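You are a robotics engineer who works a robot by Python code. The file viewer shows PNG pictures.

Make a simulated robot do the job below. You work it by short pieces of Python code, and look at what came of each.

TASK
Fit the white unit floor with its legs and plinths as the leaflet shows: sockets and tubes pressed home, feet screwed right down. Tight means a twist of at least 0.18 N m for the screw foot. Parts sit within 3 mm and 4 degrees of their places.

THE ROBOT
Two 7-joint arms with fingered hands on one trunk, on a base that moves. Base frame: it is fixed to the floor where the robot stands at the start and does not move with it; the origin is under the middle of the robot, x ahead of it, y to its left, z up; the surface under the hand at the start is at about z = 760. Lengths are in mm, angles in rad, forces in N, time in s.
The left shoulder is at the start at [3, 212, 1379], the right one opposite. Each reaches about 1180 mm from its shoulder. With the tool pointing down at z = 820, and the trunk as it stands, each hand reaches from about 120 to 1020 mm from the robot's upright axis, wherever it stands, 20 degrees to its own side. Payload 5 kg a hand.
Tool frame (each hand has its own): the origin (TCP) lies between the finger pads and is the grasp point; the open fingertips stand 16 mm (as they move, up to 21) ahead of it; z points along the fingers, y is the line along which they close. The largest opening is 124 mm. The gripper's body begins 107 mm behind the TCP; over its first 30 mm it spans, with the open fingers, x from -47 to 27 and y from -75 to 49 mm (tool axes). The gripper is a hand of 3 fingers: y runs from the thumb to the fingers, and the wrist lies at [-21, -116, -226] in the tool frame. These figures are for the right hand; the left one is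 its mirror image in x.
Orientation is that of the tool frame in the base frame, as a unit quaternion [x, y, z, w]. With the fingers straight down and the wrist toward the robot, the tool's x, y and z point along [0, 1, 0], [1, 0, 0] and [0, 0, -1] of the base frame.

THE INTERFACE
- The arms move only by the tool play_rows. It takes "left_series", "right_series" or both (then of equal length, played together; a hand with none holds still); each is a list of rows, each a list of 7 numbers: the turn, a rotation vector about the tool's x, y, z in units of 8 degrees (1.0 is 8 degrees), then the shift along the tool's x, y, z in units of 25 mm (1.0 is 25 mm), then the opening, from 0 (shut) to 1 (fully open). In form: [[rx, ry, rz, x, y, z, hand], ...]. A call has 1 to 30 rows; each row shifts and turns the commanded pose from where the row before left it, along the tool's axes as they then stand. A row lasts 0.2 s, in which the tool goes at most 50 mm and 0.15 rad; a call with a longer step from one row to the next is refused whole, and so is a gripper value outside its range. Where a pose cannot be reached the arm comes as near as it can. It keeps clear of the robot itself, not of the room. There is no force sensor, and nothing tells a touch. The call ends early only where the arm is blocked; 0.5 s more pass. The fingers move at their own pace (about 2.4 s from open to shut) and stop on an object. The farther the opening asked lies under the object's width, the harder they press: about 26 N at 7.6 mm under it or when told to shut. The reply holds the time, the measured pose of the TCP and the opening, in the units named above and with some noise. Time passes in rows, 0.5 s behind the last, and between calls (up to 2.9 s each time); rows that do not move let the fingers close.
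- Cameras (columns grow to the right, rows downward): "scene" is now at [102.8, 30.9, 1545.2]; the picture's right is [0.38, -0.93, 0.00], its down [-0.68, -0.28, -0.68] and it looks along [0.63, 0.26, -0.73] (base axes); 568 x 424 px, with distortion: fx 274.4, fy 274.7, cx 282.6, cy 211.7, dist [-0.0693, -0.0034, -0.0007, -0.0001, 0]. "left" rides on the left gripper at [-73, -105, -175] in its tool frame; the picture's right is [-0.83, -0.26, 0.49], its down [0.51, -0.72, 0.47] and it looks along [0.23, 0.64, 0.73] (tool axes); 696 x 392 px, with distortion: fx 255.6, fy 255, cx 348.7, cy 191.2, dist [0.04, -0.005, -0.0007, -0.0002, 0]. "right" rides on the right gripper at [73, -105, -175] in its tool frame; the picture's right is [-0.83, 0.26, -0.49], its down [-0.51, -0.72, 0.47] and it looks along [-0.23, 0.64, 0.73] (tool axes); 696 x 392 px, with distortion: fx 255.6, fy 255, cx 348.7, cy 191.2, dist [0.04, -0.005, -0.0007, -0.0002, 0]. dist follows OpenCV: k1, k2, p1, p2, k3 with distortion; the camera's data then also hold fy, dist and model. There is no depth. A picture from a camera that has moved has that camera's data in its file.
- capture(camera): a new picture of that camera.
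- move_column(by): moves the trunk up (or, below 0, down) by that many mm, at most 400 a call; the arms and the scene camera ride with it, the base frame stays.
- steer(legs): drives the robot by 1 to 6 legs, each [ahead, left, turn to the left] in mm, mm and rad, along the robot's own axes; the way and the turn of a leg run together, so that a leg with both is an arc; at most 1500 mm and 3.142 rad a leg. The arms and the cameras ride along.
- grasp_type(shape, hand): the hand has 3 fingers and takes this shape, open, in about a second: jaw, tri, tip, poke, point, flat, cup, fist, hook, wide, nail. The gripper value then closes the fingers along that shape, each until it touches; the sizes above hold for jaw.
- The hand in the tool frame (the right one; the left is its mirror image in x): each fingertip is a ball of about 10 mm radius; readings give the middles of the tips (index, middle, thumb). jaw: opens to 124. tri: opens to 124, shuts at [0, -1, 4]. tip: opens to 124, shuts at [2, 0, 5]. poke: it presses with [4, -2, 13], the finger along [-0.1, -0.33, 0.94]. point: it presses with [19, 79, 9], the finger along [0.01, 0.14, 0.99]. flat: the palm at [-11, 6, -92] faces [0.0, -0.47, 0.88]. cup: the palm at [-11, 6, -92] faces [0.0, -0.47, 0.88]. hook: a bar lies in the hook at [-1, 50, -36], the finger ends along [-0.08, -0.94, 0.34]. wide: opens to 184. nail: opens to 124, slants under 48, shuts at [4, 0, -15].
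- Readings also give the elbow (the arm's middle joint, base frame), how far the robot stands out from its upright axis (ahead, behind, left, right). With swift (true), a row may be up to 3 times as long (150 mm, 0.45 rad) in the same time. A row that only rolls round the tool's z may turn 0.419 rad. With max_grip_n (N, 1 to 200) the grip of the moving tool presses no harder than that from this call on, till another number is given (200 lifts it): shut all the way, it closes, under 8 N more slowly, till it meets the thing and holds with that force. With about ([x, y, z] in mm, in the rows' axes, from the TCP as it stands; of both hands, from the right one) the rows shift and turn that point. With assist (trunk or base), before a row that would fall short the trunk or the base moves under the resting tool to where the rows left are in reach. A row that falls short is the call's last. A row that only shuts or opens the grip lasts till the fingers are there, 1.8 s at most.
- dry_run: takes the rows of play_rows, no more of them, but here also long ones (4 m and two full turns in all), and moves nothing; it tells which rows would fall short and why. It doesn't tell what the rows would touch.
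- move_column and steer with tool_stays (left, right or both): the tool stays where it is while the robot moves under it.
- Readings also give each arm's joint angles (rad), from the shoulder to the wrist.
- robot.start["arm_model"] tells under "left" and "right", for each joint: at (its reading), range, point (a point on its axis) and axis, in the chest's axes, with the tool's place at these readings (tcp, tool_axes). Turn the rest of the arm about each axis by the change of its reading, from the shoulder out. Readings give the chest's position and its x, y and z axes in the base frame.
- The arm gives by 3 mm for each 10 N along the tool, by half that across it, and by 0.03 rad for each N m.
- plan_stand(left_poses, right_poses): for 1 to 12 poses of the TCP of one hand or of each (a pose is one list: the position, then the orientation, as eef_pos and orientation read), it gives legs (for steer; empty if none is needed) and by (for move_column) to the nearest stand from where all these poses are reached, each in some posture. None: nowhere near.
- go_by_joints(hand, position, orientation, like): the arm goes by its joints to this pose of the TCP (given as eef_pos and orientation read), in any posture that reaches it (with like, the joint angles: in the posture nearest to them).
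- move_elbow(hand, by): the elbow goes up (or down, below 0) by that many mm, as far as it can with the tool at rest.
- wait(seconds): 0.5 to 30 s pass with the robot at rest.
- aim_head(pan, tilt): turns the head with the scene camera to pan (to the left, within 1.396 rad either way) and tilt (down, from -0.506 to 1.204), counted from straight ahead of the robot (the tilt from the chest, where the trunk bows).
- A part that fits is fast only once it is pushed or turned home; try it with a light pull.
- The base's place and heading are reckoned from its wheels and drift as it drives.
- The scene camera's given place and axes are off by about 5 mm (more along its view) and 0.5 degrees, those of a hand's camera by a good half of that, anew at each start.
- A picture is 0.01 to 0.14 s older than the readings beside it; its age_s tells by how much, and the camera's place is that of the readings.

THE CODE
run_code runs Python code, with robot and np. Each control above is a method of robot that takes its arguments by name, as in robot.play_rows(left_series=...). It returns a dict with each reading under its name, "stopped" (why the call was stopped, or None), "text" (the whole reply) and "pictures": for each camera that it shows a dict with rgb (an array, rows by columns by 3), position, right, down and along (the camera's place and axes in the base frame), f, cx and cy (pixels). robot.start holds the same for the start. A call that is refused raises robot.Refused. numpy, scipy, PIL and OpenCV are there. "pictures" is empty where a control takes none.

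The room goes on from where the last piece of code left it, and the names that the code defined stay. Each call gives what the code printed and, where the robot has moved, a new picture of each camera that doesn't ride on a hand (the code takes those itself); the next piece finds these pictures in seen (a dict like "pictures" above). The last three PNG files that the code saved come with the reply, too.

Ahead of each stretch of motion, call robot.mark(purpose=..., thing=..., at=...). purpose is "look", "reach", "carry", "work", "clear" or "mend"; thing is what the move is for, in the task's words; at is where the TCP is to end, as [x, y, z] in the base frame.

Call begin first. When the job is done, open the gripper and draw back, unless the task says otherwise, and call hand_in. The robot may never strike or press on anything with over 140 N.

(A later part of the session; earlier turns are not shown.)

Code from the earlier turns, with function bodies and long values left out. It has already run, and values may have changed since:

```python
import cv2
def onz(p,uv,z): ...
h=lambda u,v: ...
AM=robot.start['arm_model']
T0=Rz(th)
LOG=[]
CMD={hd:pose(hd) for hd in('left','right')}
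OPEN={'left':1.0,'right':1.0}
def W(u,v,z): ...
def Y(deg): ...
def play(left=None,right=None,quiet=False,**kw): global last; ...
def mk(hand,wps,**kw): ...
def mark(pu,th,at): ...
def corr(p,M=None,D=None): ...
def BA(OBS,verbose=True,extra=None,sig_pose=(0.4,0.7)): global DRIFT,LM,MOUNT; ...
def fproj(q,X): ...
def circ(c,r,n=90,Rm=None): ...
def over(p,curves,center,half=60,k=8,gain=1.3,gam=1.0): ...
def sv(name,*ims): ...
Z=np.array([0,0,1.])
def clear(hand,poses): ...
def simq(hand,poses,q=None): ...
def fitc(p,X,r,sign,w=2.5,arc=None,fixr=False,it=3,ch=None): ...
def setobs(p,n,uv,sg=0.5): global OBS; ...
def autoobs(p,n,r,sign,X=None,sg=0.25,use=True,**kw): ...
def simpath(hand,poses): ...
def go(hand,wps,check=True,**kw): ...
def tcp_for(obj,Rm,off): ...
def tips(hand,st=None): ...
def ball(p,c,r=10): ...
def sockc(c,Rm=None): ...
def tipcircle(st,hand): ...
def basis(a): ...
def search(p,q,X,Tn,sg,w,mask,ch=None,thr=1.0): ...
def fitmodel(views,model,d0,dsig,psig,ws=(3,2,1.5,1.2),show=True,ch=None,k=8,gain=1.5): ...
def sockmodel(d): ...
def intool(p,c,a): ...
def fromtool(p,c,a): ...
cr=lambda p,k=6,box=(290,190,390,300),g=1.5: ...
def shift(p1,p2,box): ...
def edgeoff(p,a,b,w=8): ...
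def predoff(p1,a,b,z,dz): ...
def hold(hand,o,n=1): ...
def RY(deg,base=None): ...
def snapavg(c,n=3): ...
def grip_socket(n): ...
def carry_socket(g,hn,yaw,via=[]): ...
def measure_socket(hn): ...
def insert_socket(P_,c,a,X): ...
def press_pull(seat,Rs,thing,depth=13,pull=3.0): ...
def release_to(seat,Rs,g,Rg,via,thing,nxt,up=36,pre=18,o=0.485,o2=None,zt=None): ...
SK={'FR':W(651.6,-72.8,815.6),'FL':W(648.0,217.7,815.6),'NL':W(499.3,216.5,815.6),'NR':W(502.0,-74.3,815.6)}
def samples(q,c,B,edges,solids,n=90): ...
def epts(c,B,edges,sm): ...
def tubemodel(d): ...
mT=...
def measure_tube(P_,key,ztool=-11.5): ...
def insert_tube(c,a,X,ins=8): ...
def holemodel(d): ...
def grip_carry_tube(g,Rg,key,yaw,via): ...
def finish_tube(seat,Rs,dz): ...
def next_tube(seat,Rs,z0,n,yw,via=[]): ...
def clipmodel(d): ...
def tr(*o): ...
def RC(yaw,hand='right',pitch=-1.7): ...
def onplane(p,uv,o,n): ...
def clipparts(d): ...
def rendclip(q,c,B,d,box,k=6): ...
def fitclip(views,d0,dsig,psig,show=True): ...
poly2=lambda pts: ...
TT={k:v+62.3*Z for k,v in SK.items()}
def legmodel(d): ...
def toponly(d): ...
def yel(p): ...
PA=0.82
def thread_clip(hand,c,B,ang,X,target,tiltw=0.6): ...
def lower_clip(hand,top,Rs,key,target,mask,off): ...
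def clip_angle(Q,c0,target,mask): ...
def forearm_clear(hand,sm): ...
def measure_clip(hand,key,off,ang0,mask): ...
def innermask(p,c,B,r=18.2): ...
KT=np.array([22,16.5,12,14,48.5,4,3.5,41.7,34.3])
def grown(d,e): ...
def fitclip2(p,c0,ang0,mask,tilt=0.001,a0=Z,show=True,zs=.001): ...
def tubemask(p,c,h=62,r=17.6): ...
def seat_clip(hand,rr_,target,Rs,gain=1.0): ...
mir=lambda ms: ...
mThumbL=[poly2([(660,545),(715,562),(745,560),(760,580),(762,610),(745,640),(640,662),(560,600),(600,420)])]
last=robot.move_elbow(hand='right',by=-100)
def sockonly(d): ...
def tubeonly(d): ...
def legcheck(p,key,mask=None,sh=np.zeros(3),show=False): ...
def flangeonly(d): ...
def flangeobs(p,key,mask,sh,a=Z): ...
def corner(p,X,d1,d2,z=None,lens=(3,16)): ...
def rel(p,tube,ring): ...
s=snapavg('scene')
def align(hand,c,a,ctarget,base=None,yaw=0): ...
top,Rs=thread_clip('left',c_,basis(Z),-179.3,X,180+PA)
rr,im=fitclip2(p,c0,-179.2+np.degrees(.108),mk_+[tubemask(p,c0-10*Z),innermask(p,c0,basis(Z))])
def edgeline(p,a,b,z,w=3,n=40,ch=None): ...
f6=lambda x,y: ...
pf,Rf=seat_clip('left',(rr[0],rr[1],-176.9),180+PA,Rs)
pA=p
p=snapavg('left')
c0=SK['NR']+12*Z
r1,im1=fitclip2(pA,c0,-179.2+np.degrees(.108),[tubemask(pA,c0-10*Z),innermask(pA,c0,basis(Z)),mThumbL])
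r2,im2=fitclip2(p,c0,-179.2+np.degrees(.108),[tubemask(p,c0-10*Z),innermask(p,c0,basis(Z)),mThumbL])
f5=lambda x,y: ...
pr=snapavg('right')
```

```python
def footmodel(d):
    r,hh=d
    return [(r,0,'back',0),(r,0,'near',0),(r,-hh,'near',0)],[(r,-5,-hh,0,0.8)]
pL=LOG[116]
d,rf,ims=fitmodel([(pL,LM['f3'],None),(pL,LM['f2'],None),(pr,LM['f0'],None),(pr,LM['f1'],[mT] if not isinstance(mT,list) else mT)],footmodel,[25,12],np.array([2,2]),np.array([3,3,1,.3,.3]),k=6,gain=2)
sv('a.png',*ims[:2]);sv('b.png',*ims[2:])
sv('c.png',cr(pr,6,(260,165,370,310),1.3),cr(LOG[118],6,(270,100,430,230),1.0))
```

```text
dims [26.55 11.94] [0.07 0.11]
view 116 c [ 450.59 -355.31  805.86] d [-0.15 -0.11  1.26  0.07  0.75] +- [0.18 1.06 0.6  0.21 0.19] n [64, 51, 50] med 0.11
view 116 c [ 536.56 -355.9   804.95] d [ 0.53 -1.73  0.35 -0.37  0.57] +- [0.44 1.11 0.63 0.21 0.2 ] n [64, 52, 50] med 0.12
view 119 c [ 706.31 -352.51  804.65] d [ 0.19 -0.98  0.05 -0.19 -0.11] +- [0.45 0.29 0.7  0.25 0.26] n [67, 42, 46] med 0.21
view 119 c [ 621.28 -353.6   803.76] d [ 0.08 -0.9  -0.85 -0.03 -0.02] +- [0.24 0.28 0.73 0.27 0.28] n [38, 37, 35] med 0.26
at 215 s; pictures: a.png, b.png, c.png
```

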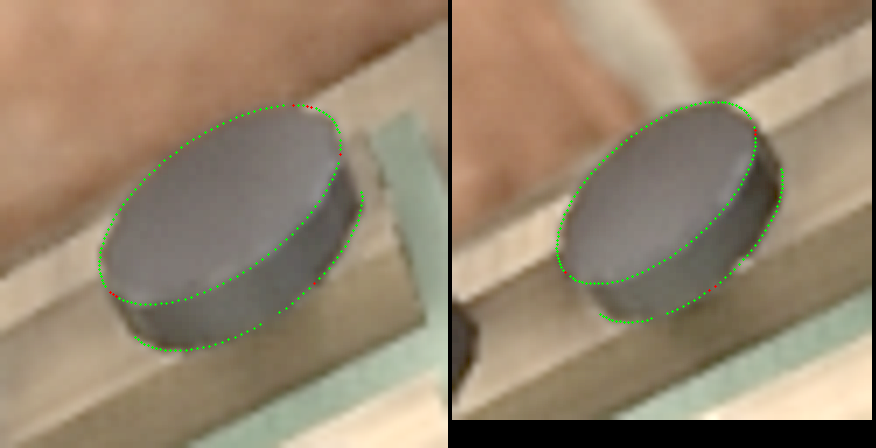

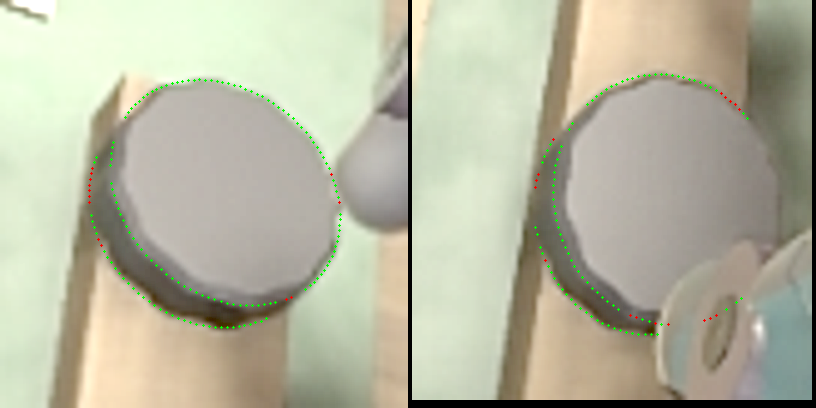

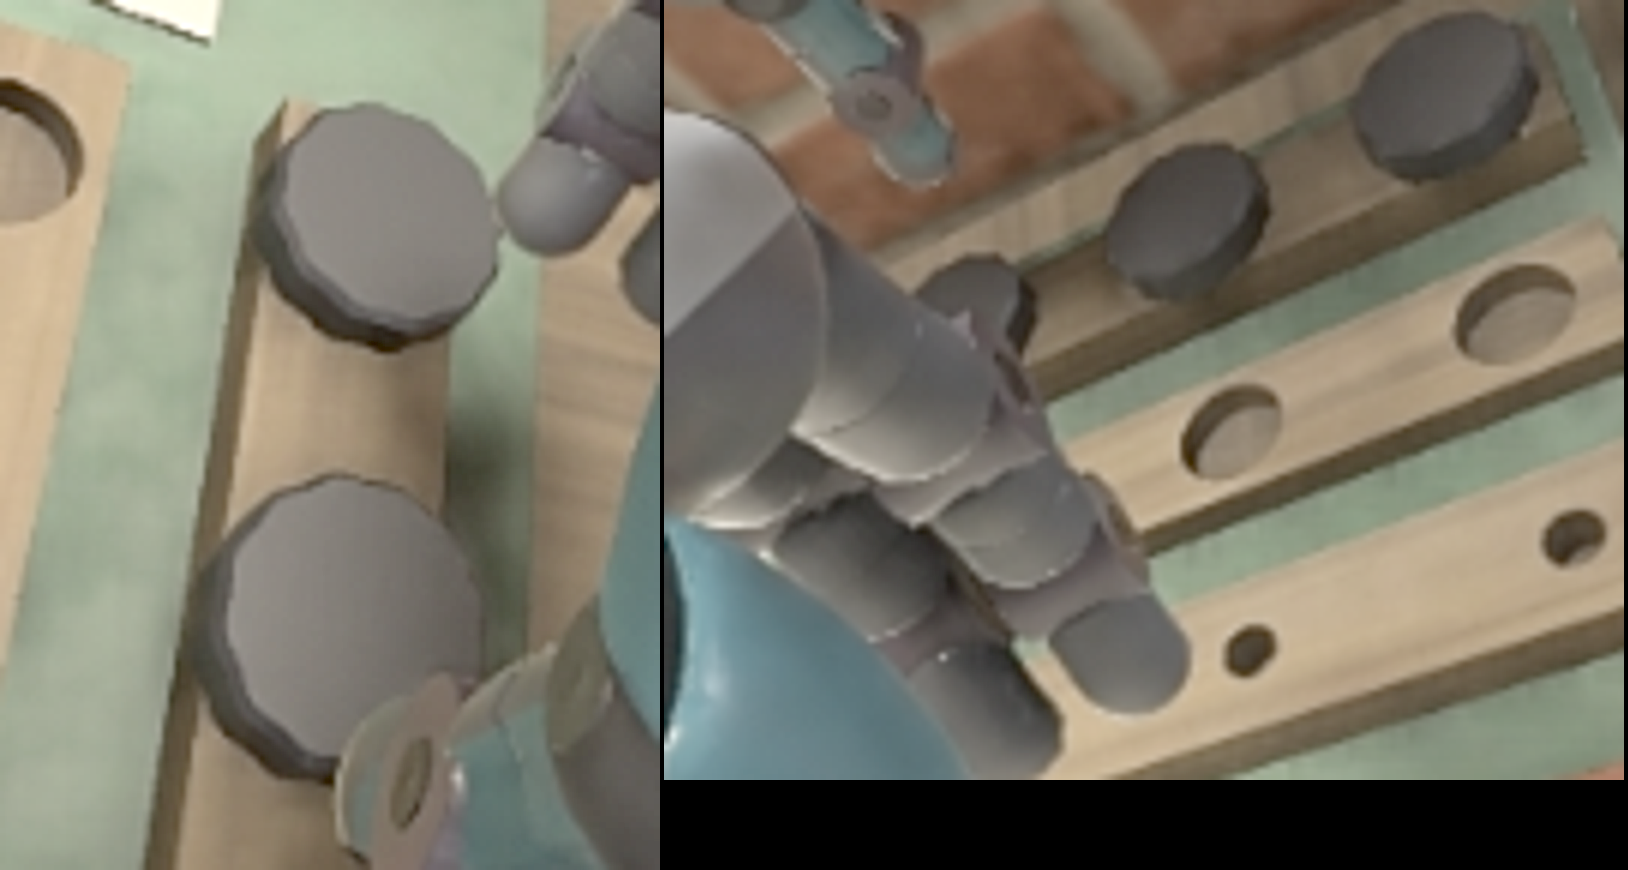

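```python
fa=lambda x,y:(260+(x+.5)/6-.5,165+(y+.5)/6-.5)
for nm,a,b in[('bottom',fa(238,250),fa(203,500)),('top',fa(255,310),fa(228,500)),('topR',fa(449,350),fa(444,490))]:
    for z in(772.5,785,790):
        c,d,s_=edgeline(pr,a,b,z,w=1.5,n=20);print(nm,z,c,np.degrees(np.arctan2(d[1],d[0])).round(2),s_.round(2))
fb=lambda x,y:(270+(x+.5)/6-.5,30+(y+.5)/6-.5)
for nm,a,b in[('bottom',fb(200,630),fb(840,308)),('top',fb(460,432),fb(610,350))]:
    for z in(772.5,785,790):
        c,d,s_=edgeline(pL,a,b,z,w=1.5,n=20);print(nm,z,c,np.degrees(np.arctan2(d[1],d[0])).round(2),s_.round(2))
```

```text
bottom 772.5 [ 677.14 -330.57  772.5 ] -179.47 0.15
bottom 785 [ 671.06 -327.    785.  ] -179.47 0.14
bottom 790 [ 668.62 -325.58  790.  ] -179.47 0.14
top 772.5 [ 670.6 -336.8  772.5] -178.72 0.12
top 785 [ 664.8  -332.96  785.  ] -178.72 0.11
top 790 [ 662.49 -331.42  790.  ] -178.72 0.11
topR 772.5 [ 679.14 -383.86  772.5 ] -179.28 0.16
topR 785 [ 672.98 -377.99  785.  ] -179.28 0.16
topR 790 [ 670.51 -375.64  790.  ] -179.28 0.15
bottom 772.5 [ 514.26 -332.99  772.5 ] -179.42 0.15
bottom 785 [ 507.97 -315.02  785.  ] -179.42 0.14
bottom 790 [ 505.45 -307.83  790.  ] -179.42 0.14
top 772.5 [ 504.84 -363.95  772.5 ] -178.82 0.2
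top 785 [ 499.05 -344.33  785.  ] -178.82 0.19
top 790 [ 496.74 -336.48  790.  ] -178.82 0.19
at 215 s; pictures: none, as the robot has not moved
```

```python
qs_=corr(s)
for nm,uv,z in[('cab bottom near',(205,615),0),('cab bottom far',(310,480),0)]:
    print(nm,onz(qs_,h(*uv),z)@T0)
for z in(700,800,900,1000): print(z,onz(qs_,h(178,265),z)@T0,onz(qs_,h(32,440),z)@T0,onz(qs_,h(112,300),z)@T0)
print(AM['right']['range'])
FO=np.array([-4.6,-1.5,-1.])
def yawscan(key,ys,q0,z=897):
    c=np.r_[TT[key][:2],z];poses=[(tcp_for(c,Y(y),FO),Y(y),.6) for y in ys]
    sm=simq('right',poses,q0);cl=clear('right',poses);fc=forearm_clear('right',sm)
    for y,r,a,b in zip(ys,sm,cl,fc):
        if y%20==0: print(key,y,'el',r[:3].round(),'q',r[3:10],'err %.1f'%r[10],'stand',a,'fore',b)
    return sm
q0=np.array(last['right_joint angles']);print(q0,np.array(last['right_elbow'])@T0)
for key in['FL','FR','NL','NR']:
    c=np.r_[TT[key][:2],897]
    pa=mk('right',[(tcp_for(c,Y(0),FO),Y(0),.6)]);q1=simq('right',pa)[-1,3:10]
    yawscan(key,np.arange(0,161,5),q1);yawscan(key,np.arange(0,-141,-5),q1)
```

```text
cab bottom near [ 530.88 1280.14    0.  ]
cab bottom far [1013.91 1153.05    0.  ]
700 [1210.02 1355.63  700.  ] [ 632.7  1349.68  700.  ] [1058.57 1454.19  700.  ]
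800 [1086.33 1218.21  800.  ] [ 577.6  1212.95  800.  ] [ 952.87 1305.06  800.  ]
900 [ 962.64 1080.78  900.  ] [ 522.49 1076.23  900.  ] [ 847.17 1155.92  900.  ]
1000 [ 838.95  943.35 1000.  ] [ 467.39  939.51 1000.  ] [ 741.47 1006.78 1000.  ]
[[-1.15192, 2.96706], [-0.40143, 2.56563], [-2.56563, 2.56563], [0.03491, 2.51327], [-2.86234, 2.86234], [-2.00713, 2.00713], [-3.00197, 3.00197]]
[ 0.02  0.72  0.2   1.88  0.55 -1.22  0.34] [  70.08 -339.83 1023.7 ]
FL 0 el [226. -52. 926.] q [ 0.39  0.11 -0.6   1.96 -0.12 -1.59  0.6 ] err 0.0 stand 137.0 fore 135.0
FL 20 el [ 240. -100.  938.] q [ 0.42  0.21 -0.6   1.97  0.16 -1.47  0.34] err 0.0 stand 147.0 fore 127.0
FL 40 el [ 262. -140.  956.] q [ 0.48  0.3  -0.61  1.94  0.46 -1.38  0.06] err 0.0 stand 142.0 fore 108.0
FL 60 el [ 289. -165.  977.] q [ 0.55  0.36 -0.64  1.86  0.75 -1.35 -0.27] err 0.0 stand 134.0 fore 99.0
FL 80 el [ 319. -172.  998.] q [ 0.63  0.37 -0.67  1.77  1.01 -1.39 -0.61] err 0.0 stand 100.0 fore 100.0
FL 100 el [ 351. -165. 1018.] q [ 0.72  0.36 -0.72  1.65  1.2  -1.5  -0.94] err 0.0 stand 66.0 fore 71.0
FL 120 el [ 383. -149. 1038.] q [ 0.8   0.33 -0.78  1.53  1.33 -1.64 -1.25] err 0.0 stand 42.0 fore 47.0
FL 140 el [ 412. -128. 1060.] q [ 0.89  0.29 -0.85  1.43  1.4  -1.8  -1.54] err 0.0 stand 38.0 fore 42.0
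FL 160 el [ 437. -105. 1081.] q [ 0.96  0.24 -0.95  1.34  1.42 -1.94 -1.82] err 0.0 stand 55.0 fore 60.0
FL 0 el [226. -52. 926.] q [ 0.39  0.11 -0.6   1.96 -0.12 -1.59  0.6 ] err 0.0 stand 137.0 fore 135.0
FL -20 el [221.  -2. 924.] q [ 0.37  0.01 -0.6   1.91 -0.37 -1.72  0.83] err 0.0 stand 129.0 fore 115.0
FL -40 el [224.  47. 929.] q [ 0.38 -0.1  -0.58  1.83 -0.58 -1.85  1.06] err 0.0 stand 126.0 fore 103.0
FL -60 el [231.  96. 942.] q [ 0.4  -0.2  -0.53  1.72 -0.74 -1.98  1.27] err 0.0 stand 131.0 fore 94.0
FL -80 el [216. 168. 961.] q [ 0.38 -0.37 -0.37  1.63 -0.97 -1.98  1.44] err 10.4 stand 141.0 fore 99.0
FL -100 el [208. 167. 959.] q [ 0.36 -0.37 -0.35  1.63 -0.96 -1.98  1.72] err 48.6 stand 154.0 fore 94.0
FL -120 el [202. 166. 956.] q [ 0.34 -0.37 -0.32  1.64 -0.89 -1.98  2.04] err 84.6 stand 142.0 fore 89.0
FL -140 el [198. 165. 954.] q [ 0.33 -0.37 -0.28  1.65 -0.75 -1.98  2.41] err 114.6 stand 98.0 fore 83.0
FR 0 el [ 154. -247.  966.] q [ 0.23  0.51 -0.2   2.06  0.32 -1.41  0.4 ] err 0.0 stand 88.0 fore 143.0
FR 20 el [ 158. -291.  994.] q [ 0.25  0.62 -0.21  2.01  0.62 -1.28  0.1 ] err 0.0 stand 90.0 fore 164.0
FR 40 el [ 175. -320. 1021.] q [ 0.3   0.7  -0.25  1.93  0.92 -1.23 -0.26] err 0.0 stand 97.0 fore 168.0
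FR 60 el [ 200. -331. 1038.] q [ 0.38  0.73 -0.3   1.83  1.18 -1.29 -0.64] err 0.0 stand 104.0 fore 136.0
FR 80 el [ 234. -328. 1050.] q [ 0.48  0.73 -0.36  1.72  1.35 -1.43 -0.99] err 0.0 stand 97.0 fore 101.0
FR 100 el [ 270. -318. 1062.] q [ 0.59  0.71 -0.45  1.62  1.45 -1.61 -1.3 ] err 0.0 stand 64.0 fore 68.0
FR 120 el [ 306. -305. 1074.] q [ 0.69  0.68 -0.54  1.52  1.49 -1.78 -1.58] err 0.0 stand 38.0 fore 42.0
FR 140 el [ 337. -290. 1086.] q [ 0.78  0.65 -0.64  1.46  1.48 -1.94 -1.86] err 0.0 stand 22.0 fore 27.0
FR 160 el [ 371. -299. 1131.] q [ 0.94  0.69 -0.92  1.42  1.54 -1.98 -2.13] err 0.0 stand 16.0 fore 20.0
FR 0 el [ 154. -247.  966.] q [ 0.23  0.51 -0.2   2.06  0.32 -1.41  0.4 ] err 0.0 stand 88.0 fore 143.0
FR -20 el [ 161. -196.  942.] q [ 0.24  0.4  -0.21  2.06  0.04 -1.56  0.65] err 0.0 stand 91.0 fore 123.0
FR -40 el [ 177. -145.  929.] q [ 0.27  0.28 -0.22  2.03 -0.2  -1.72  0.87] err 0.0 stand 98.0 fore 109.0
FR -60 el [200. -97. 924.] q [ 0.32  0.18 -0.22  1.96 -0.41 -1.88  1.08] err 0.0 stand 104.0 fore 98.0
FR -80 el [222. -17. 924.] q [ 0.36  0.01 -0.12  1.87 -0.67 -1.98  1.2 ] err 0.0 stand 63.0 fore 99.0
FR -100 el [250.  86. 947.] q [ 0.43 -0.23  0.08  1.76 -0.98 -1.98  1.3 ] err 0.0 stand 31.0 fore 95.0
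FR -120 el [283. 147. 982.] q [ 0.53 -0.37  0.27  1.67 -1.18 -1.98  1.49] err 6.6 stand 13.0 fore 65.0
FR -140 el [289. 145. 984.] q [ 0.55 -0.37  0.32  1.63 -1.16 -1.98  1.78] err 45.2 stand 8.0 fore 51.0
NL 0 el [104. -64. 903.] q [ 0.13  0.14 -0.68  2.25 -0.29 -1.66  0.61] err 0.0 stand 254.0 fore 200.0
NL 20 el [ 126. -120.  914.] q [ 0.18  0.26 -0.67  2.27  0.   -1.55  0.4 ] err 0.0 stand 263.0 fore 200.0
NL 40 el [ 158. -171.  932.] q [ 0.25  0.37 -0.66  2.26  0.31 -1.45  0.16] err 0.0 stand 276.0 fore 177.0
NL 60 el [ 194. -207.  955.] q [ 0.34  0.45 -0.68  2.2   0.62 -1.38 -0.11] err 0.0 stand 271.0 fore 152.0
NL 80 el [ 232. -224.  977.] q [ 0.43  0.49 -0.72  2.13  0.9  -1.38 -0.43] err 0.0 stand 238.0 fore 132.0
NL 100 el [ 270. -224.  994.] q [ 0.53  0.5  -0.77  2.04  1.13 -1.45 -0.74] err 0.0 stand 200.0 fore 118.0
NL 120 el [ 307. -211. 1008.] q [ 0.63  0.47 -0.83  1.94  1.3  -1.58 -1.03] err 0.0 stand 168.0 fore 112.0
NL 140 el [ 342. -192. 1023.] q [ 0.72  0.43 -0.91  1.85  1.4  -1.73 -1.3 ] err 0.0 stand 148.0 fore 118.0
NL 160 el [ 373. -170. 1038.] q [ 0.8   0.39 -0.99  1.78  1.46 -1.87 -1.56] err 0.0 stand 147.0 fore 127.0
NL 0 el [104. -64. 903.] q [ 0.13  0.14 -0.68  2.25 -0.29 -1.66  0.61] err 0.0 stand 254.0 fore 200.0
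NL -20 el [ 92.  -7. 900.] q [ 0.1   0.02 -0.69  2.2  -0.55 -1.78  0.82] err 0.0 stand 251.0 fore 200.0
NL -40 el [ 90.  48. 905.] q [ 0.1  -0.09 -0.68  2.12 -0.77 -1.9   1.02] err 0.0 stand 254.0 fore 187.0
NL -60 el [ 82. 117. 919.] q [ 0.08 -0.25 -0.61  2.03 -0.98 -1.98  1.18] err 0.0 stand 263.0 fore 179.0
NL -80 el [ 67. 172. 939.] q [ 0.04 -0.37 -0.53  1.97 -1.13 -1.98  1.39] err 14.8 stand 276.0 fore 180.0
NL -100 el [ 54. 171. 939.] q [ 0.01 -0.37 -0.51  1.97 -1.12 -1.98  1.69] err 51.9 stand 259.0 fore 180.0
NL -120 el [ 41. 170. 939.] q [-0.02 -0.37 -0.48  1.99 -1.05 -1.98  2.01] err 87.2 stand 215.0 fore 168.0
NL -140 el [ 31. 169. 940.] q [-0.04 -0.37 -0.45  2.02 -0.91 -1.98  2.37] err 117.3 stand 180.0 fore 159.0
NR 0 el [   9. -269.  975.] q [-0.12  0.56 -0.08  2.37  0.28 -1.4   0.45] err 0.0 stand 228.0 fore 200.0
NR 20 el [  19. -330. 1018.] q [-0.13  0.71 -0.07  2.33  0.58 -1.23  0.19] err 0.0 stand 230.0 fore 200.0
NR 40 el [  43. -377. 1062.] q [-0.09  0.85 -0.11  2.26  0.89 -1.12 -0.13] err 0.0 stand 236.0 fore 200.0
NR 60 el [  75. -400. 1088.] q [ 0.01  0.94 -0.18  2.17  1.19 -1.12 -0.52] err 0.0 stand 247.0 fore 200.0
NR 80 el [ 111. -402. 1094.] q [ 0.13  0.95 -0.26  2.08  1.4  -1.25 -0.88] err 0.0 stand 236.0 fore 200.0
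NR 100 el [ 149. -394. 1091.] q [ 0.27  0.93 -0.36  2.    1.52 -1.44 -1.19] err 0.0 stand 198.0 fore 200.0
NR 120 el [ 188. -381. 1088.] q [ 0.39  0.89 -0.47  1.93  1.57 -1.64 -1.45] err 0.0 stand 164.0 fore 169.0
NR 140 el [ 224. -366. 1086.] q [ 0.5   0.86 -0.57  1.88  1.57 -1.83 -1.7 ] err 0.0 stand 139.0 fore 144.0
NR 160 el [ 256. -356. 1092.] q [ 0.61  0.83 -0.7   1.86  1.54 -1.98 -1.94] err 0.0 stand 126.0 fore 131.0
NR 0 el [   9. -269.  975.] q [-0.12  0.56 -0.08  2.37  0.28 -1.4   0.45] err 0.0 stand 228.0 fore 200.0
NR -20 el [  14. -203.  940.] q [-0.09  0.4  -0.12  2.38 -0.01 -1.57  0.66] err 0.0 stand 231.0 fore 200.0
NR -40 el [  31. -140.  917.] q [-0.04  0.27 -0.15  2.35 -0.28 -1.74  0.84] err 0.0 stand 239.0 fore 200.0
NR -60 el [ 57. -83. 904.] q [ 0.01  0.15 -0.17  2.3  -0.51 -1.9   1.01] err 0.0 stand 251.0 fore 188.0
NR -80 el [ 82.  10. 901.] q [ 0.07 -0.05 -0.1   2.22 -0.78 -1.98  1.1 ] err 0.0 stand 209.0 fore 178.0
NR -100 el [117. 114. 920.] q [ 0.14 -0.28  0.04  2.13 -1.05 -1.98  1.19] err 0.0 stand 173.0 fore 179.0
NR -120 el [135. 151. 935.] q [ 0.18 -0.37  0.13  2.08 -1.16 -1.98  1.42] err 21.1 stand 149.0 fore 163.0
NR -140 el [129. 150. 934.] q [ 0.17 -0.37  0.15  2.06 -1.12 -1.98  1.71] err 60.3 stand 139.0 fore 161.0
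at 215 s; pictures: none, as the robot has not moved
```

```python
FD=np.array([26.55,12.0])
for k_,uv in dict(f0=(706.1,-352.2),f1=(621.2,-353.2),f2=(536.0,-354.4),f3=(450.8,-355.4)).items(): LM[k_]=W(*uv,804.4)
FOFF=np.array([-4.6,-1.5,5.3])
Rg=RC(-15,pitch=-1.2);g=tcp_for(LM['f1'],Rg,FOFF)
pl=W(621,528,985);Rl=Y(-89.2)
paL=mk('left',[(CMD['left'][0]+T0@np.array([15,70,25]),Y(-78),.42),(pl,Rl,.3)],vmax=44)
smL=simpath('left',paL);print(len(paL),forearm_clear('left',smL).min())
paR=mk('right',[(g+34*Z,Rg,.53)],vmax=14);smR=simpath('right',paR)
```

```text
sim: elbow v 442.0 792.0 z 987.0 1145.0 end elbow [ 228.  792. 1145.] q [ 0.6   0.98 -0.46  1.76  1.65 -1.47 -1.11] err 0.0 stand 211.0
16 62.0
sim: elbow v -337.0 -326.0 z 1011.0 1020.0 end elbow [  62. -326. 1011.] q [-0.    0.68  0.18  1.82  0.51 -1.12  0.31] err 0.0 stand 134.0
at 215 s; pictures: none, as the robot has not moved
```

```python
mark("reach","screw foot",g)
paR=[(CMD['right'][0],CMD['right'][1],OPEN['right'])]*(len(paL)-len(paR))+paR
play(left=paL,right=paR)
p=snapavg('right');pLp=snapavg('left')
sv('a.png',cr(p,5,(240,180,400,330),1.3));sv('b.png',cr(pLp,2,(0,0,696,392),1.0))
```

```text
left t 218.8 tcp [622.45 528.08 984.9 ] err [ 1.45  0.08 -0.1 ] rot [ 0.11 -0.01  0.24] w 37.1 
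   elbow [ 228.    794.75 1151.2 ] q [0.609, 0.981, -0.469, 1.759, 1.656, -1.464, -1.11] chest [29.6, 197.2, 1382.0]  
right t 218.8 tcp [ 624.1  -350.11  842.3 ] err [ 0.37 -1.   -1.43] rot [ 0.2   0.11 -0.11] w 65.7 
   elbow [  62.95 -326.69 1008.9 ] q [0.002, 0.682, 0.182, 1.817, 0.515, -1.122, 0.312] chest [29.6, 197.2, 1382.0]
at 219 s; pictures: scene, a.png, b.png
```

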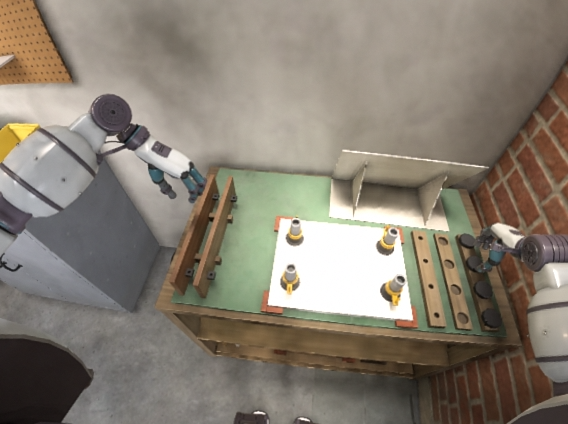

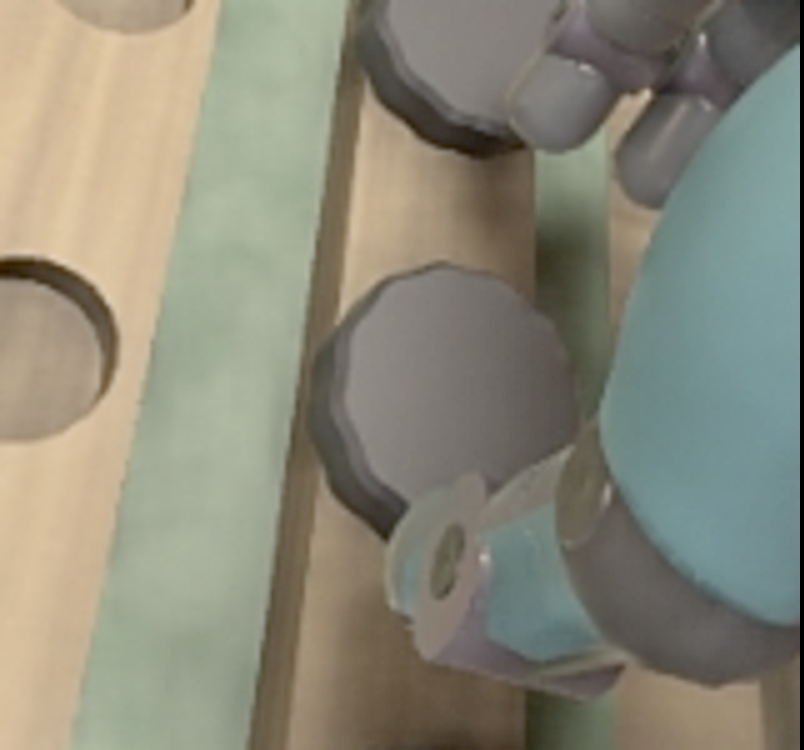

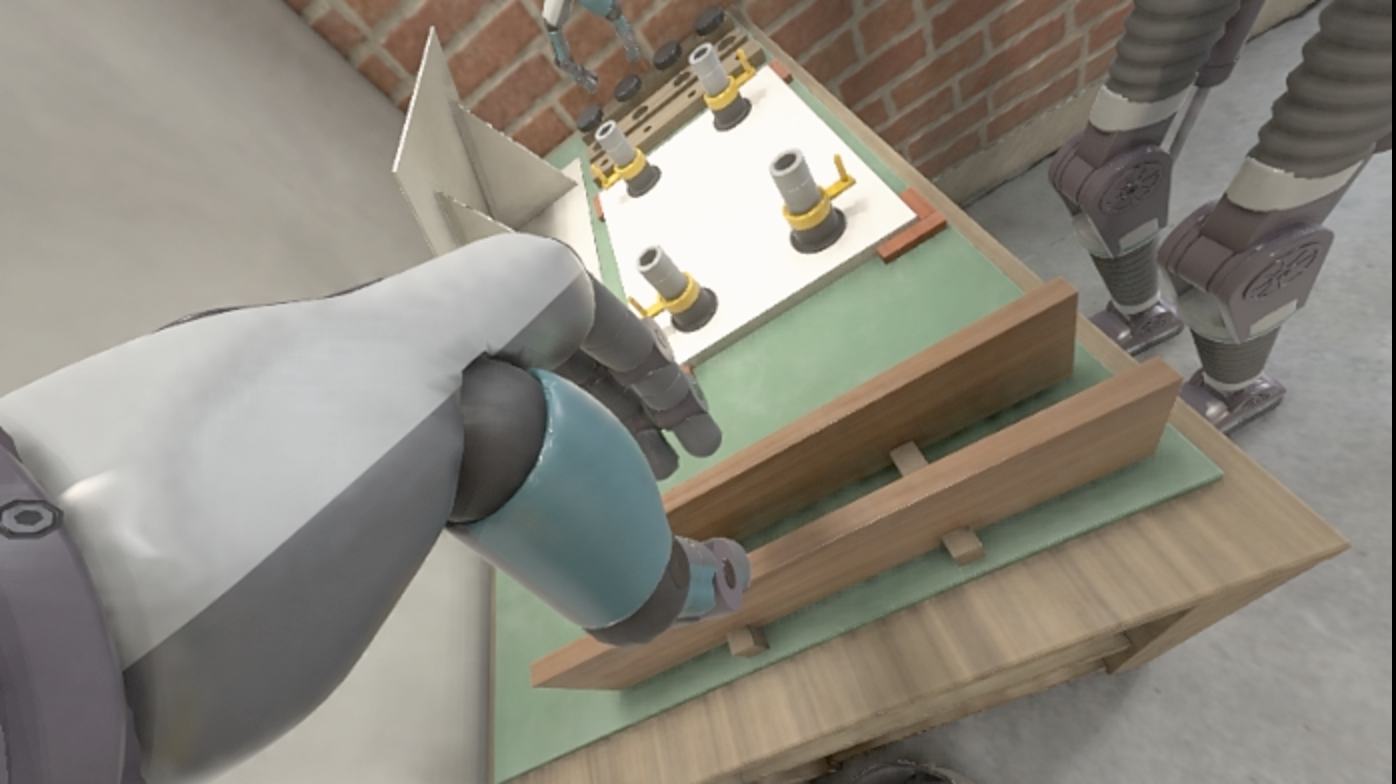

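```python
def rect(p,c,half=35,k=10,B=None,gain=1.3):
    B=T0 if B is None else B
    n=int(2*half*k);a=(np.arange(n)+.5)/k-half
    P=c+(-a)[:,None,None]*B[:,0]+(-a)[None,:,None]*B[:,1]
    uv=fproj(corr(p),P.reshape(-1,3)).reshape(n,n,2).astype(np.float32)
    im=cv2.remap(p['rgb'],uv[...,0],uv[...,1],cv2.INTER_CUBIC)
    return np.ascontiguousarray(np.clip(255*(im/255*gain)**.7,0,255).astype(np.uint8))
ims=[]
for pp,k_ in((p,'f1'),(pr,'f0')):
    im=rect(pp,LM[k_],gain=2)
    for r in(25,27): cv2.circle(im,(350,350),r*10,(255,0,0),1)
    ims.append(im)
sv('a.png',*ims)
```

```text
at 219 s; pictures: a.png
```

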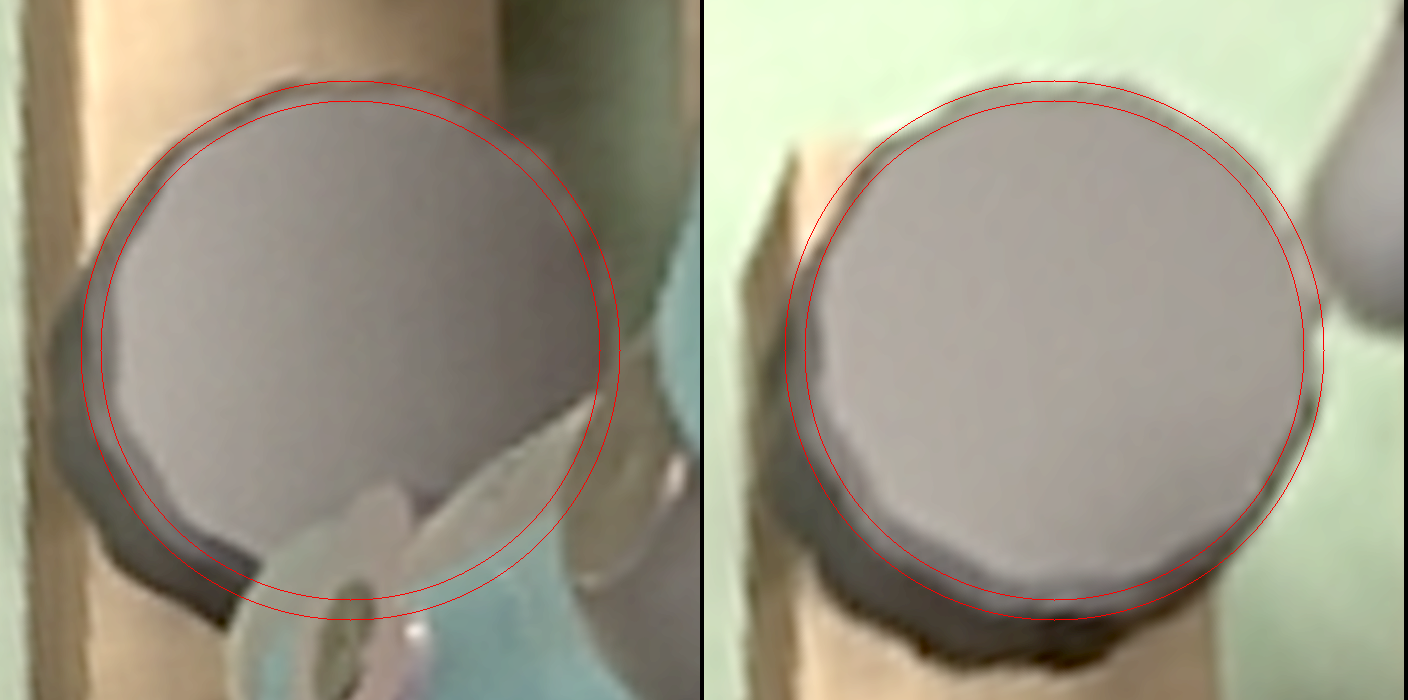

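```python
def footmodel(d):
    r,hh,cf=d
    return [(r,-cf,'back',0),(r-cf,0,'near',0),(r,-hh,'near',0)],[(r,-5,-hh,0,cf+.3)]
f5b=lambda P:np.array([(240+(x+.5)/5-.5,180+(y+.5)/5-.5) for x,y in P])
mF0=[f5b([(375,560),(400,495),(470,460),(500,470),(570,435),(595,380),(620,250),(800,20),(800,750),(400,750)])]
d,rf,ims=fitmodel([(p,LM['f1'],mF0),(pr,LM['f0'],None),(pL,LM['f3'],None),(pL,LM['f2'],None)],footmodel,[26.5,12,1.5],np.array([1,1,.7]),np.array([3,3,.5,.3,.3]),k=6,gain=2)
FD=d;sv('a.png',*ims[:2]);sv('b.png',*ims[2:])
print(intool(p,rf[0][0],Z))
```

```text
Traceback (most recent call last):
  File "code118", line 6, in <module>
    d,rf,ims=fitmodel([(p,LM['f1'],mF0),(pr,LM['f0'],None),(pL,LM['f3'],None),(pL,LM['f2'],None)],footmodel,[26.5,12,1.5],np.array([1,1,.7]),np.array([3,3,.5,.3,.3]),k=6,gain=2)
             ~~~~~~~~^^^^^^^^^^^^^^^^^^^^^^^^^^^^^^^^^^^^^^^^^^^^^^^^^^^^^^^^^^^^^^^^^^^^^^^^^^^^^^^^^^^^^^^^^^^^^^^^^^^^^^^^^^^^^^^^^^^^^^^^^^^^^^^^^^^^^^^^^^^^^^^^^^^^^^^^^^^^
  File "code30", line 48, in fitmodel
    m,nn,ok=search(v[0],qs[i],X,Tn,np.array([edges[int(e)][3] for e in sm[:,0]]),w,v[2],ch);data.append((sm[ok],m[ok],nn[ok]))
            ~~~~~~^^^^^^^^^^^^^^^^^^^^^^^^^^^^^^^^^^^^^^^^^^^^^^^^^^^^^^^^^^^^^^^^^^^^^^^^^
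  File "code30", line 35, in search
    ok&=np.array([all(cv2.pointPolygonTest(m,(float(a),float(b)),True)<-1.5 for m in mask) for a,b in uv])
                  ~~~^^^^^^^^^^^^^^^^^^^^^^^^^^^^^^^^^^^^^^^^^^^^^^^^^^^^^^^^^^^^^^^^^^^^^
  File "code30", line 35, in <genexpr>
    ok&=np.array([all(cv2.pointPolygonTest(m,(float(a),float(b)),True)<-1.5 for m in mask) for a,b in uv])
                      ~~~~~~~~~~~~~~~~~~~~^^^^^^^^^^^^^^^^^^^^^^^^^^^^
cv2.error: OpenCV(4.12.0) /io/opencv/modules/imgproc/src/geometry.cpp:105: error: (-215:Assertion failed) total >= 0 && (depth == CV_32S || depth == CV_32F) in function 'pointPolygonTest'
at 219 s; pictures: none, as the robot has not moved
```

```python
mF0=[mF0[0].astype(np.float32)]
d,rf,ims=fitmodel([(p,LM['f1'],mF0),(pr,LM['f0'],None),(pL,LM['f3'],None),(pL,LM['f2'],None)],footmodel,[26.5,12,1.5],np.array([1,1,.7]),np.array([3,3,.5,.3,.3]),k=6,gain=2)
FD=d;sv('a.png',*ims[:2]);sv('b.png',*ims[2:])
print(intool(p,rf[0][0],Z))
```

```text
dims [26.25 12.38 -0.53] [0.08 0.14 0.1 ]
view 120 c [ 622.11 -353.39  803.92] d [ 0.91 -0.19 -0.48  0.21 -0.2 ] +- [0.2  0.19 0.43 0.27 0.26] n [45, 29, 31] med 0.29
view 119 c [ 706.37 -352.59  804.6 ] d [ 0.27 -0.39  0.2  -0.02 -0.17] +- [0.29 0.19 0.44 0.25 0.26] n [66, 44, 45] med 0.21
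view 116 c [ 450.76 -356.79  804.96] d [-0.04 -1.39  0.56  0.15  0.46] +- [0.14 0.72 0.41 0.21 0.2 ] n [63, 51, 48] med 0.11
view 116 c [ 536.86 -356.9   804.33] d [ 0.86 -2.5  -0.07 -0.23  0.29] +- [0.3  0.74 0.42 0.21 0.21] n [64, 53, 51] med 0.11
(array([-5.12, -2.11, 39.97]), array([ 0.  ,  0.02, -1.  ]))
at 219 s; pictures: a.png, b.png
```

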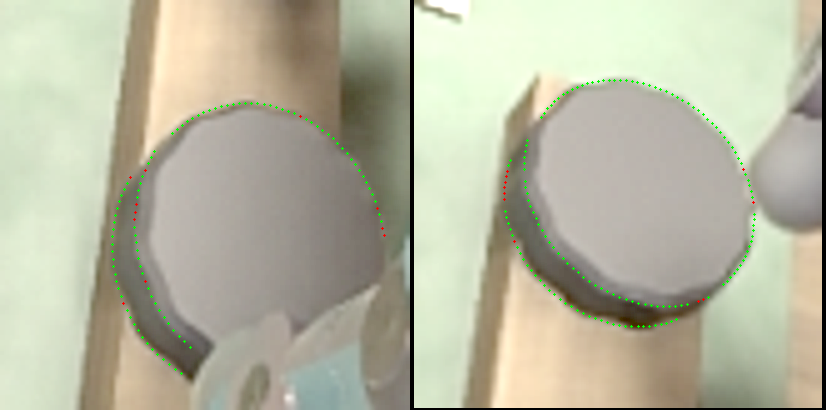

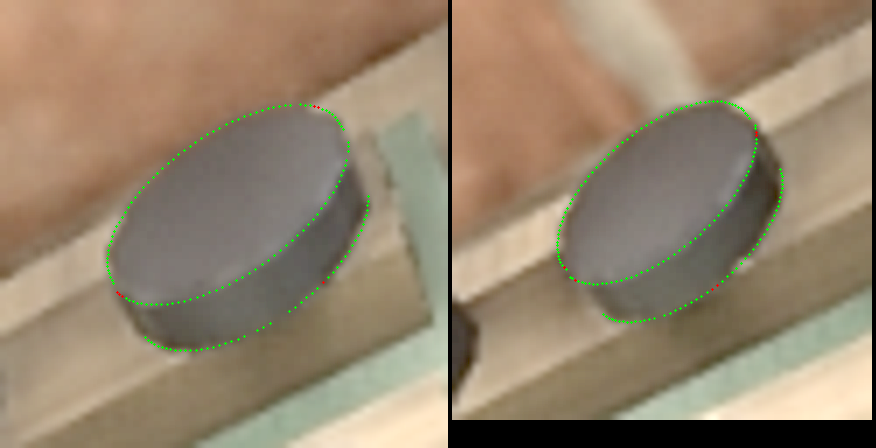

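```python
def footmodel(d):
    r,hh=d
    return [(r,0,'back',0),(r,0,'near',0),(r,-hh,'near',0)],[(r,-5,-hh,0,0.8)]
FD=np.array([26.5,12.0])
go('right',[(g,Rg,.53)],vmax=16)
play(right=[(g,Rg,0)],max_grip_n=12)
pg=snapavg('right');print(last['right_fingertips'],tipcircle(last,'right'))
mark("carry","screw foot",TT['FR']+20*Z)
go('right',[(g+34*Z,Rg,0)],vmax=10)
p=snapavg('right');print(last['right_fingertips'])
sv('a.png',cr(pg,5,(240,180,400,330),1.3),cr(p,5,(240,180,400,330),1.3))
```

```text
sim: elbow v -324.0 -315.0 z 1003.0 1009.0 end elbow [  60. -315. 1003.] q [-0.01  0.66  0.16  1.77  0.49 -1.06  0.3 ] err 0.0 stand 142.0
right t 220.0 tcp [ 624.02 -349.    809.2 ] err [ 0.29  0.12 -0.53] rot [ 0.2   0.11 -0.11] w 65.7 
   elbow [  63.04 -314.73 1002.8 ] q [-0.002, 0.658, 0.161, 1.765, 0.494, -1.061, 0.297] chest [29.6, 197.5, 1382.0]  
right t 221.6 tcp [ 624.23 -348.92  809.3 ] err [ 0.5   0.2  -0.43] rot [ 0.2   0.11 -0.11] w 46.2 
   elbow [  63.04 -314.73 1002.8 ] q [-0.002, 0.658, 0.161, 1.765, 0.494, -1.061, 0.297] chest [29.6, 197.5, 1382.0]  
[[8.3, 28.4, 4.7], [-15.3, 29.5, 4.4], [-0.4, -40.0, 3.9]] (array([-5.07, -4.65]), np.float64(35.65347718141026))
sim: elbow v -326.0 -317.0 z 1004.0 1011.0 end elbow [  62. -326. 1011.] q [-0.    0.68  0.18  1.82  0.51 -1.12  0.31] err 0.0 stand 149.0
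right t 223.1 tcp [ 625.09 -349.31  842.5 ] err [ 1.36 -0.2  -1.23] rot [ 0.2   0.11 -0.11] w 42.2 
   elbow [  63.94 -326.9  1009.6 ] q [0.002, 0.684, 0.182, 1.815, 0.517, -1.119, 0.312] chest [29.6, 197.5, 1382.0]  
[[9.5, 27.0, 5.1], [-14.5, 27.4, 4.9], [-0.4, -37.7, 3.6]]
at 223 s; pictures: scene, a.png
```

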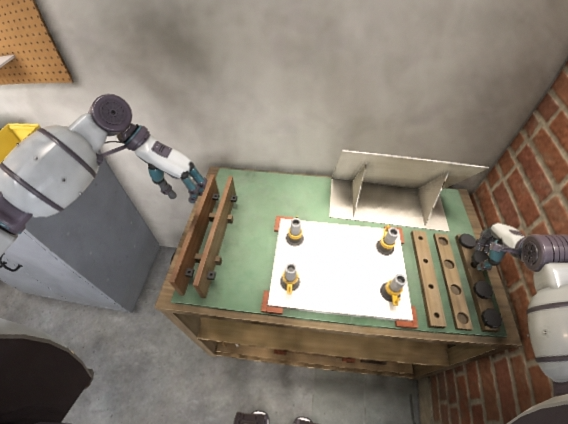

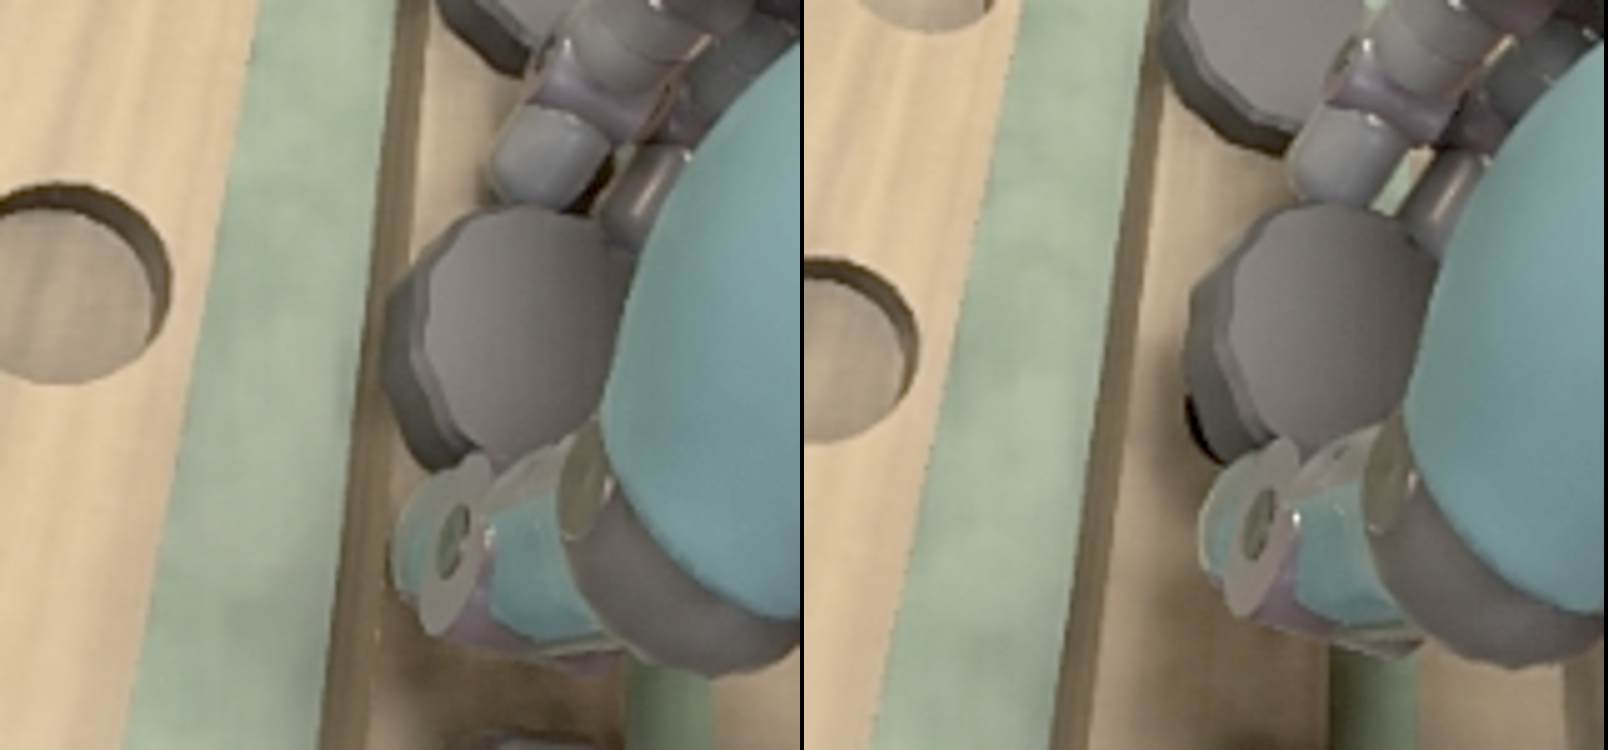

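```python
mF=[f5b([(385,560),(395,495),(470,448),(500,455),(570,430),(595,380),(620,260),(590,215),(610,160),(800,20),(800,750),(400,750)]).astype(np.float32),f5b([(480,190),(520,212),(580,205),(640,100),(520,60)]).astype(np.float32)]
def fitfoot(pp,c0,mask=None,tilt=3,zs=1.5,a0=Z,show=True,xy=3,ws=(3,2,1.5,1.2)):
    d,r_,im_=fitmodel([(pp,c0,mask,a0)],footmodel,FD,np.array([.001]*2),np.array([xy,xy,zs,tilt,tilt]),k=7,gain=2,show=show,ws=ws)
    c,a=r_[0];ct,at=intool(pp,c,a);print('   in tool',ct,np.degrees(at[:2]),'tilt',np.degrees(a@T0)[:2])
    return c,a,im_
ims=[]
for pp in(pg,p):
    c,a,im=fitfoot(pp,fromtool(pp,np.array([-5,-1.5,6.]),Z)[0],mF);ims+=im
sv('a.png',*ims)
pl_=snapavg('left');ps_=snapavg('scene')
sv('b.png',over(pl_,[c[None]],c,22,14,1.6,.7),over(ps_,[c[None]],c,22,14,1.6,.7))
```

```text
view 122 c [ 619.19 -353.13  803.39] d [-1.71  0.13  0.26 -0.39 -0.21] +- [0.59 0.49 1.23 0.95 0.68] n [10, 22, 26] med 0.25
   in tool [-5.32 -3.18  5.71] [-0.05  0.69] tilt [-0.39 -0.21]
view 123 c [ 619.69 -355.19  836.48] d [-1.67  0.04 -0.24  1.48 -1.61] +- [0.59 0.49 1.24 0.83 0.66] n [12, 25, 26] med 0.32
   in tool [-5.4  -3.12  6.2 ] [-0.89  2.92] tilt [ 1.47 -1.61]
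at 223 s; pictures: a.png, b.png
```

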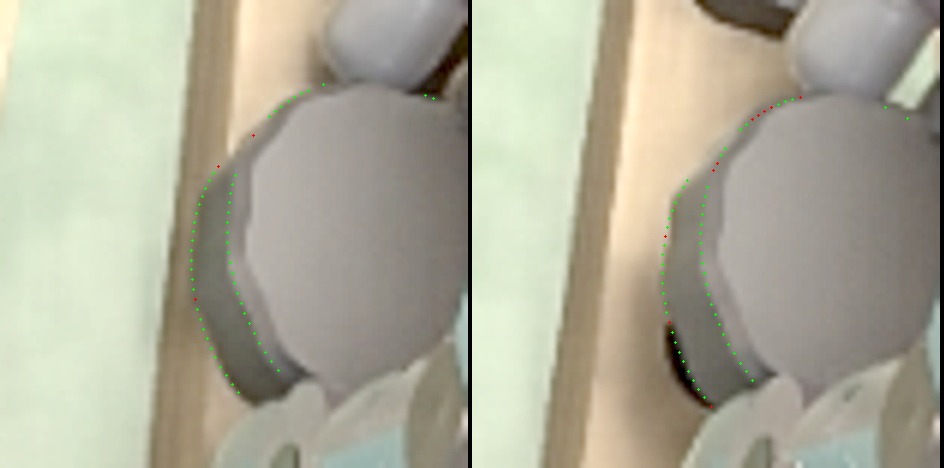

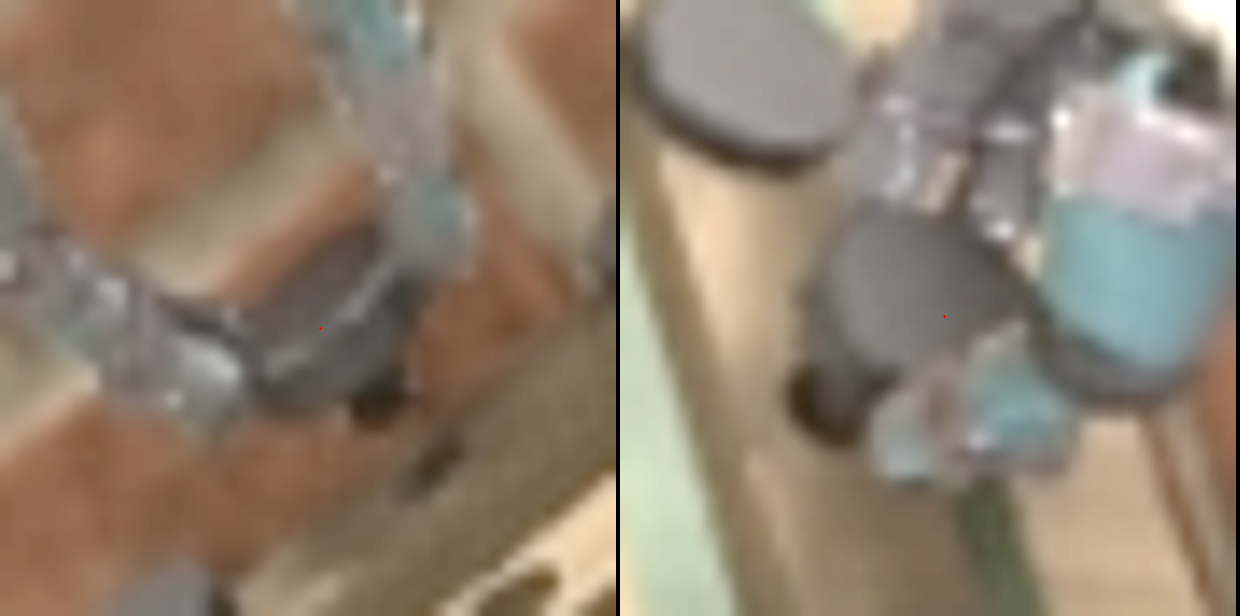

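```python
cv=[]
for o in[(24,6),(28,14)]:
    c_=fromtool(p,np.array([o[0],o[1],46.]),Z)[0];cv.append(np.vstack([circ(c_,16,60),circ(c_-62*Z,22,60)]))
sv('a.png',over(p,cv,c,80,5,1.3,.7))
Rm=RC(112,pitch=-1.2);pm=tcp_for(TT['FR'],Rm,[26,10,46]);print(pm@T0)
wps=[(g+95*Z+T0@np.array([0,45,0]),RC(0,pitch=-1.2),0),(W(645,-170,935),RC(50,pitch=-1.2),0),(pm+6*Z,RC(100,pitch=-1.2),0),(pm,Rm,0)]
pa=mk('right',wps,vmax=40);sm=simpath('right',pa);print(len(pa),forearm_clear('right',sm).min())
for a_,r_ in zip(pa[::2],sm[::2]):print((a_[0]@T0).round(),r_[:3].round())
```

```text
[679.81 -73.22 923.68]
sim: elbow v -380.0 -294.0 z 1019.0 1078.0 end elbow [ 323. -294. 1078.] q [ 0.73  0.65 -0.49  1.47  1.49 -1.77 -1.48] err 0.0 stand 43.0
18 52.0
[ 624. -338.  859.] [  63. -335. 1019.]
[ 625. -294.  907.] [  73. -365. 1047.]
[ 632. -254.  916.] [  93. -377. 1061.]
[ 638. -214.  925.] [ 121. -380. 1068.]
[ 645. -174.  934.] [ 157. -374. 1069.]
[ 654. -144.  934.] [ 197. -360. 1067.]
[ 665. -115.  932.] [ 240. -340. 1066.]
[675. -86. 930.] [ 283. -316. 1069.]
[680. -73. 926.] [ 317. -297. 1076.]
at 223 s; pictures: a.png
```

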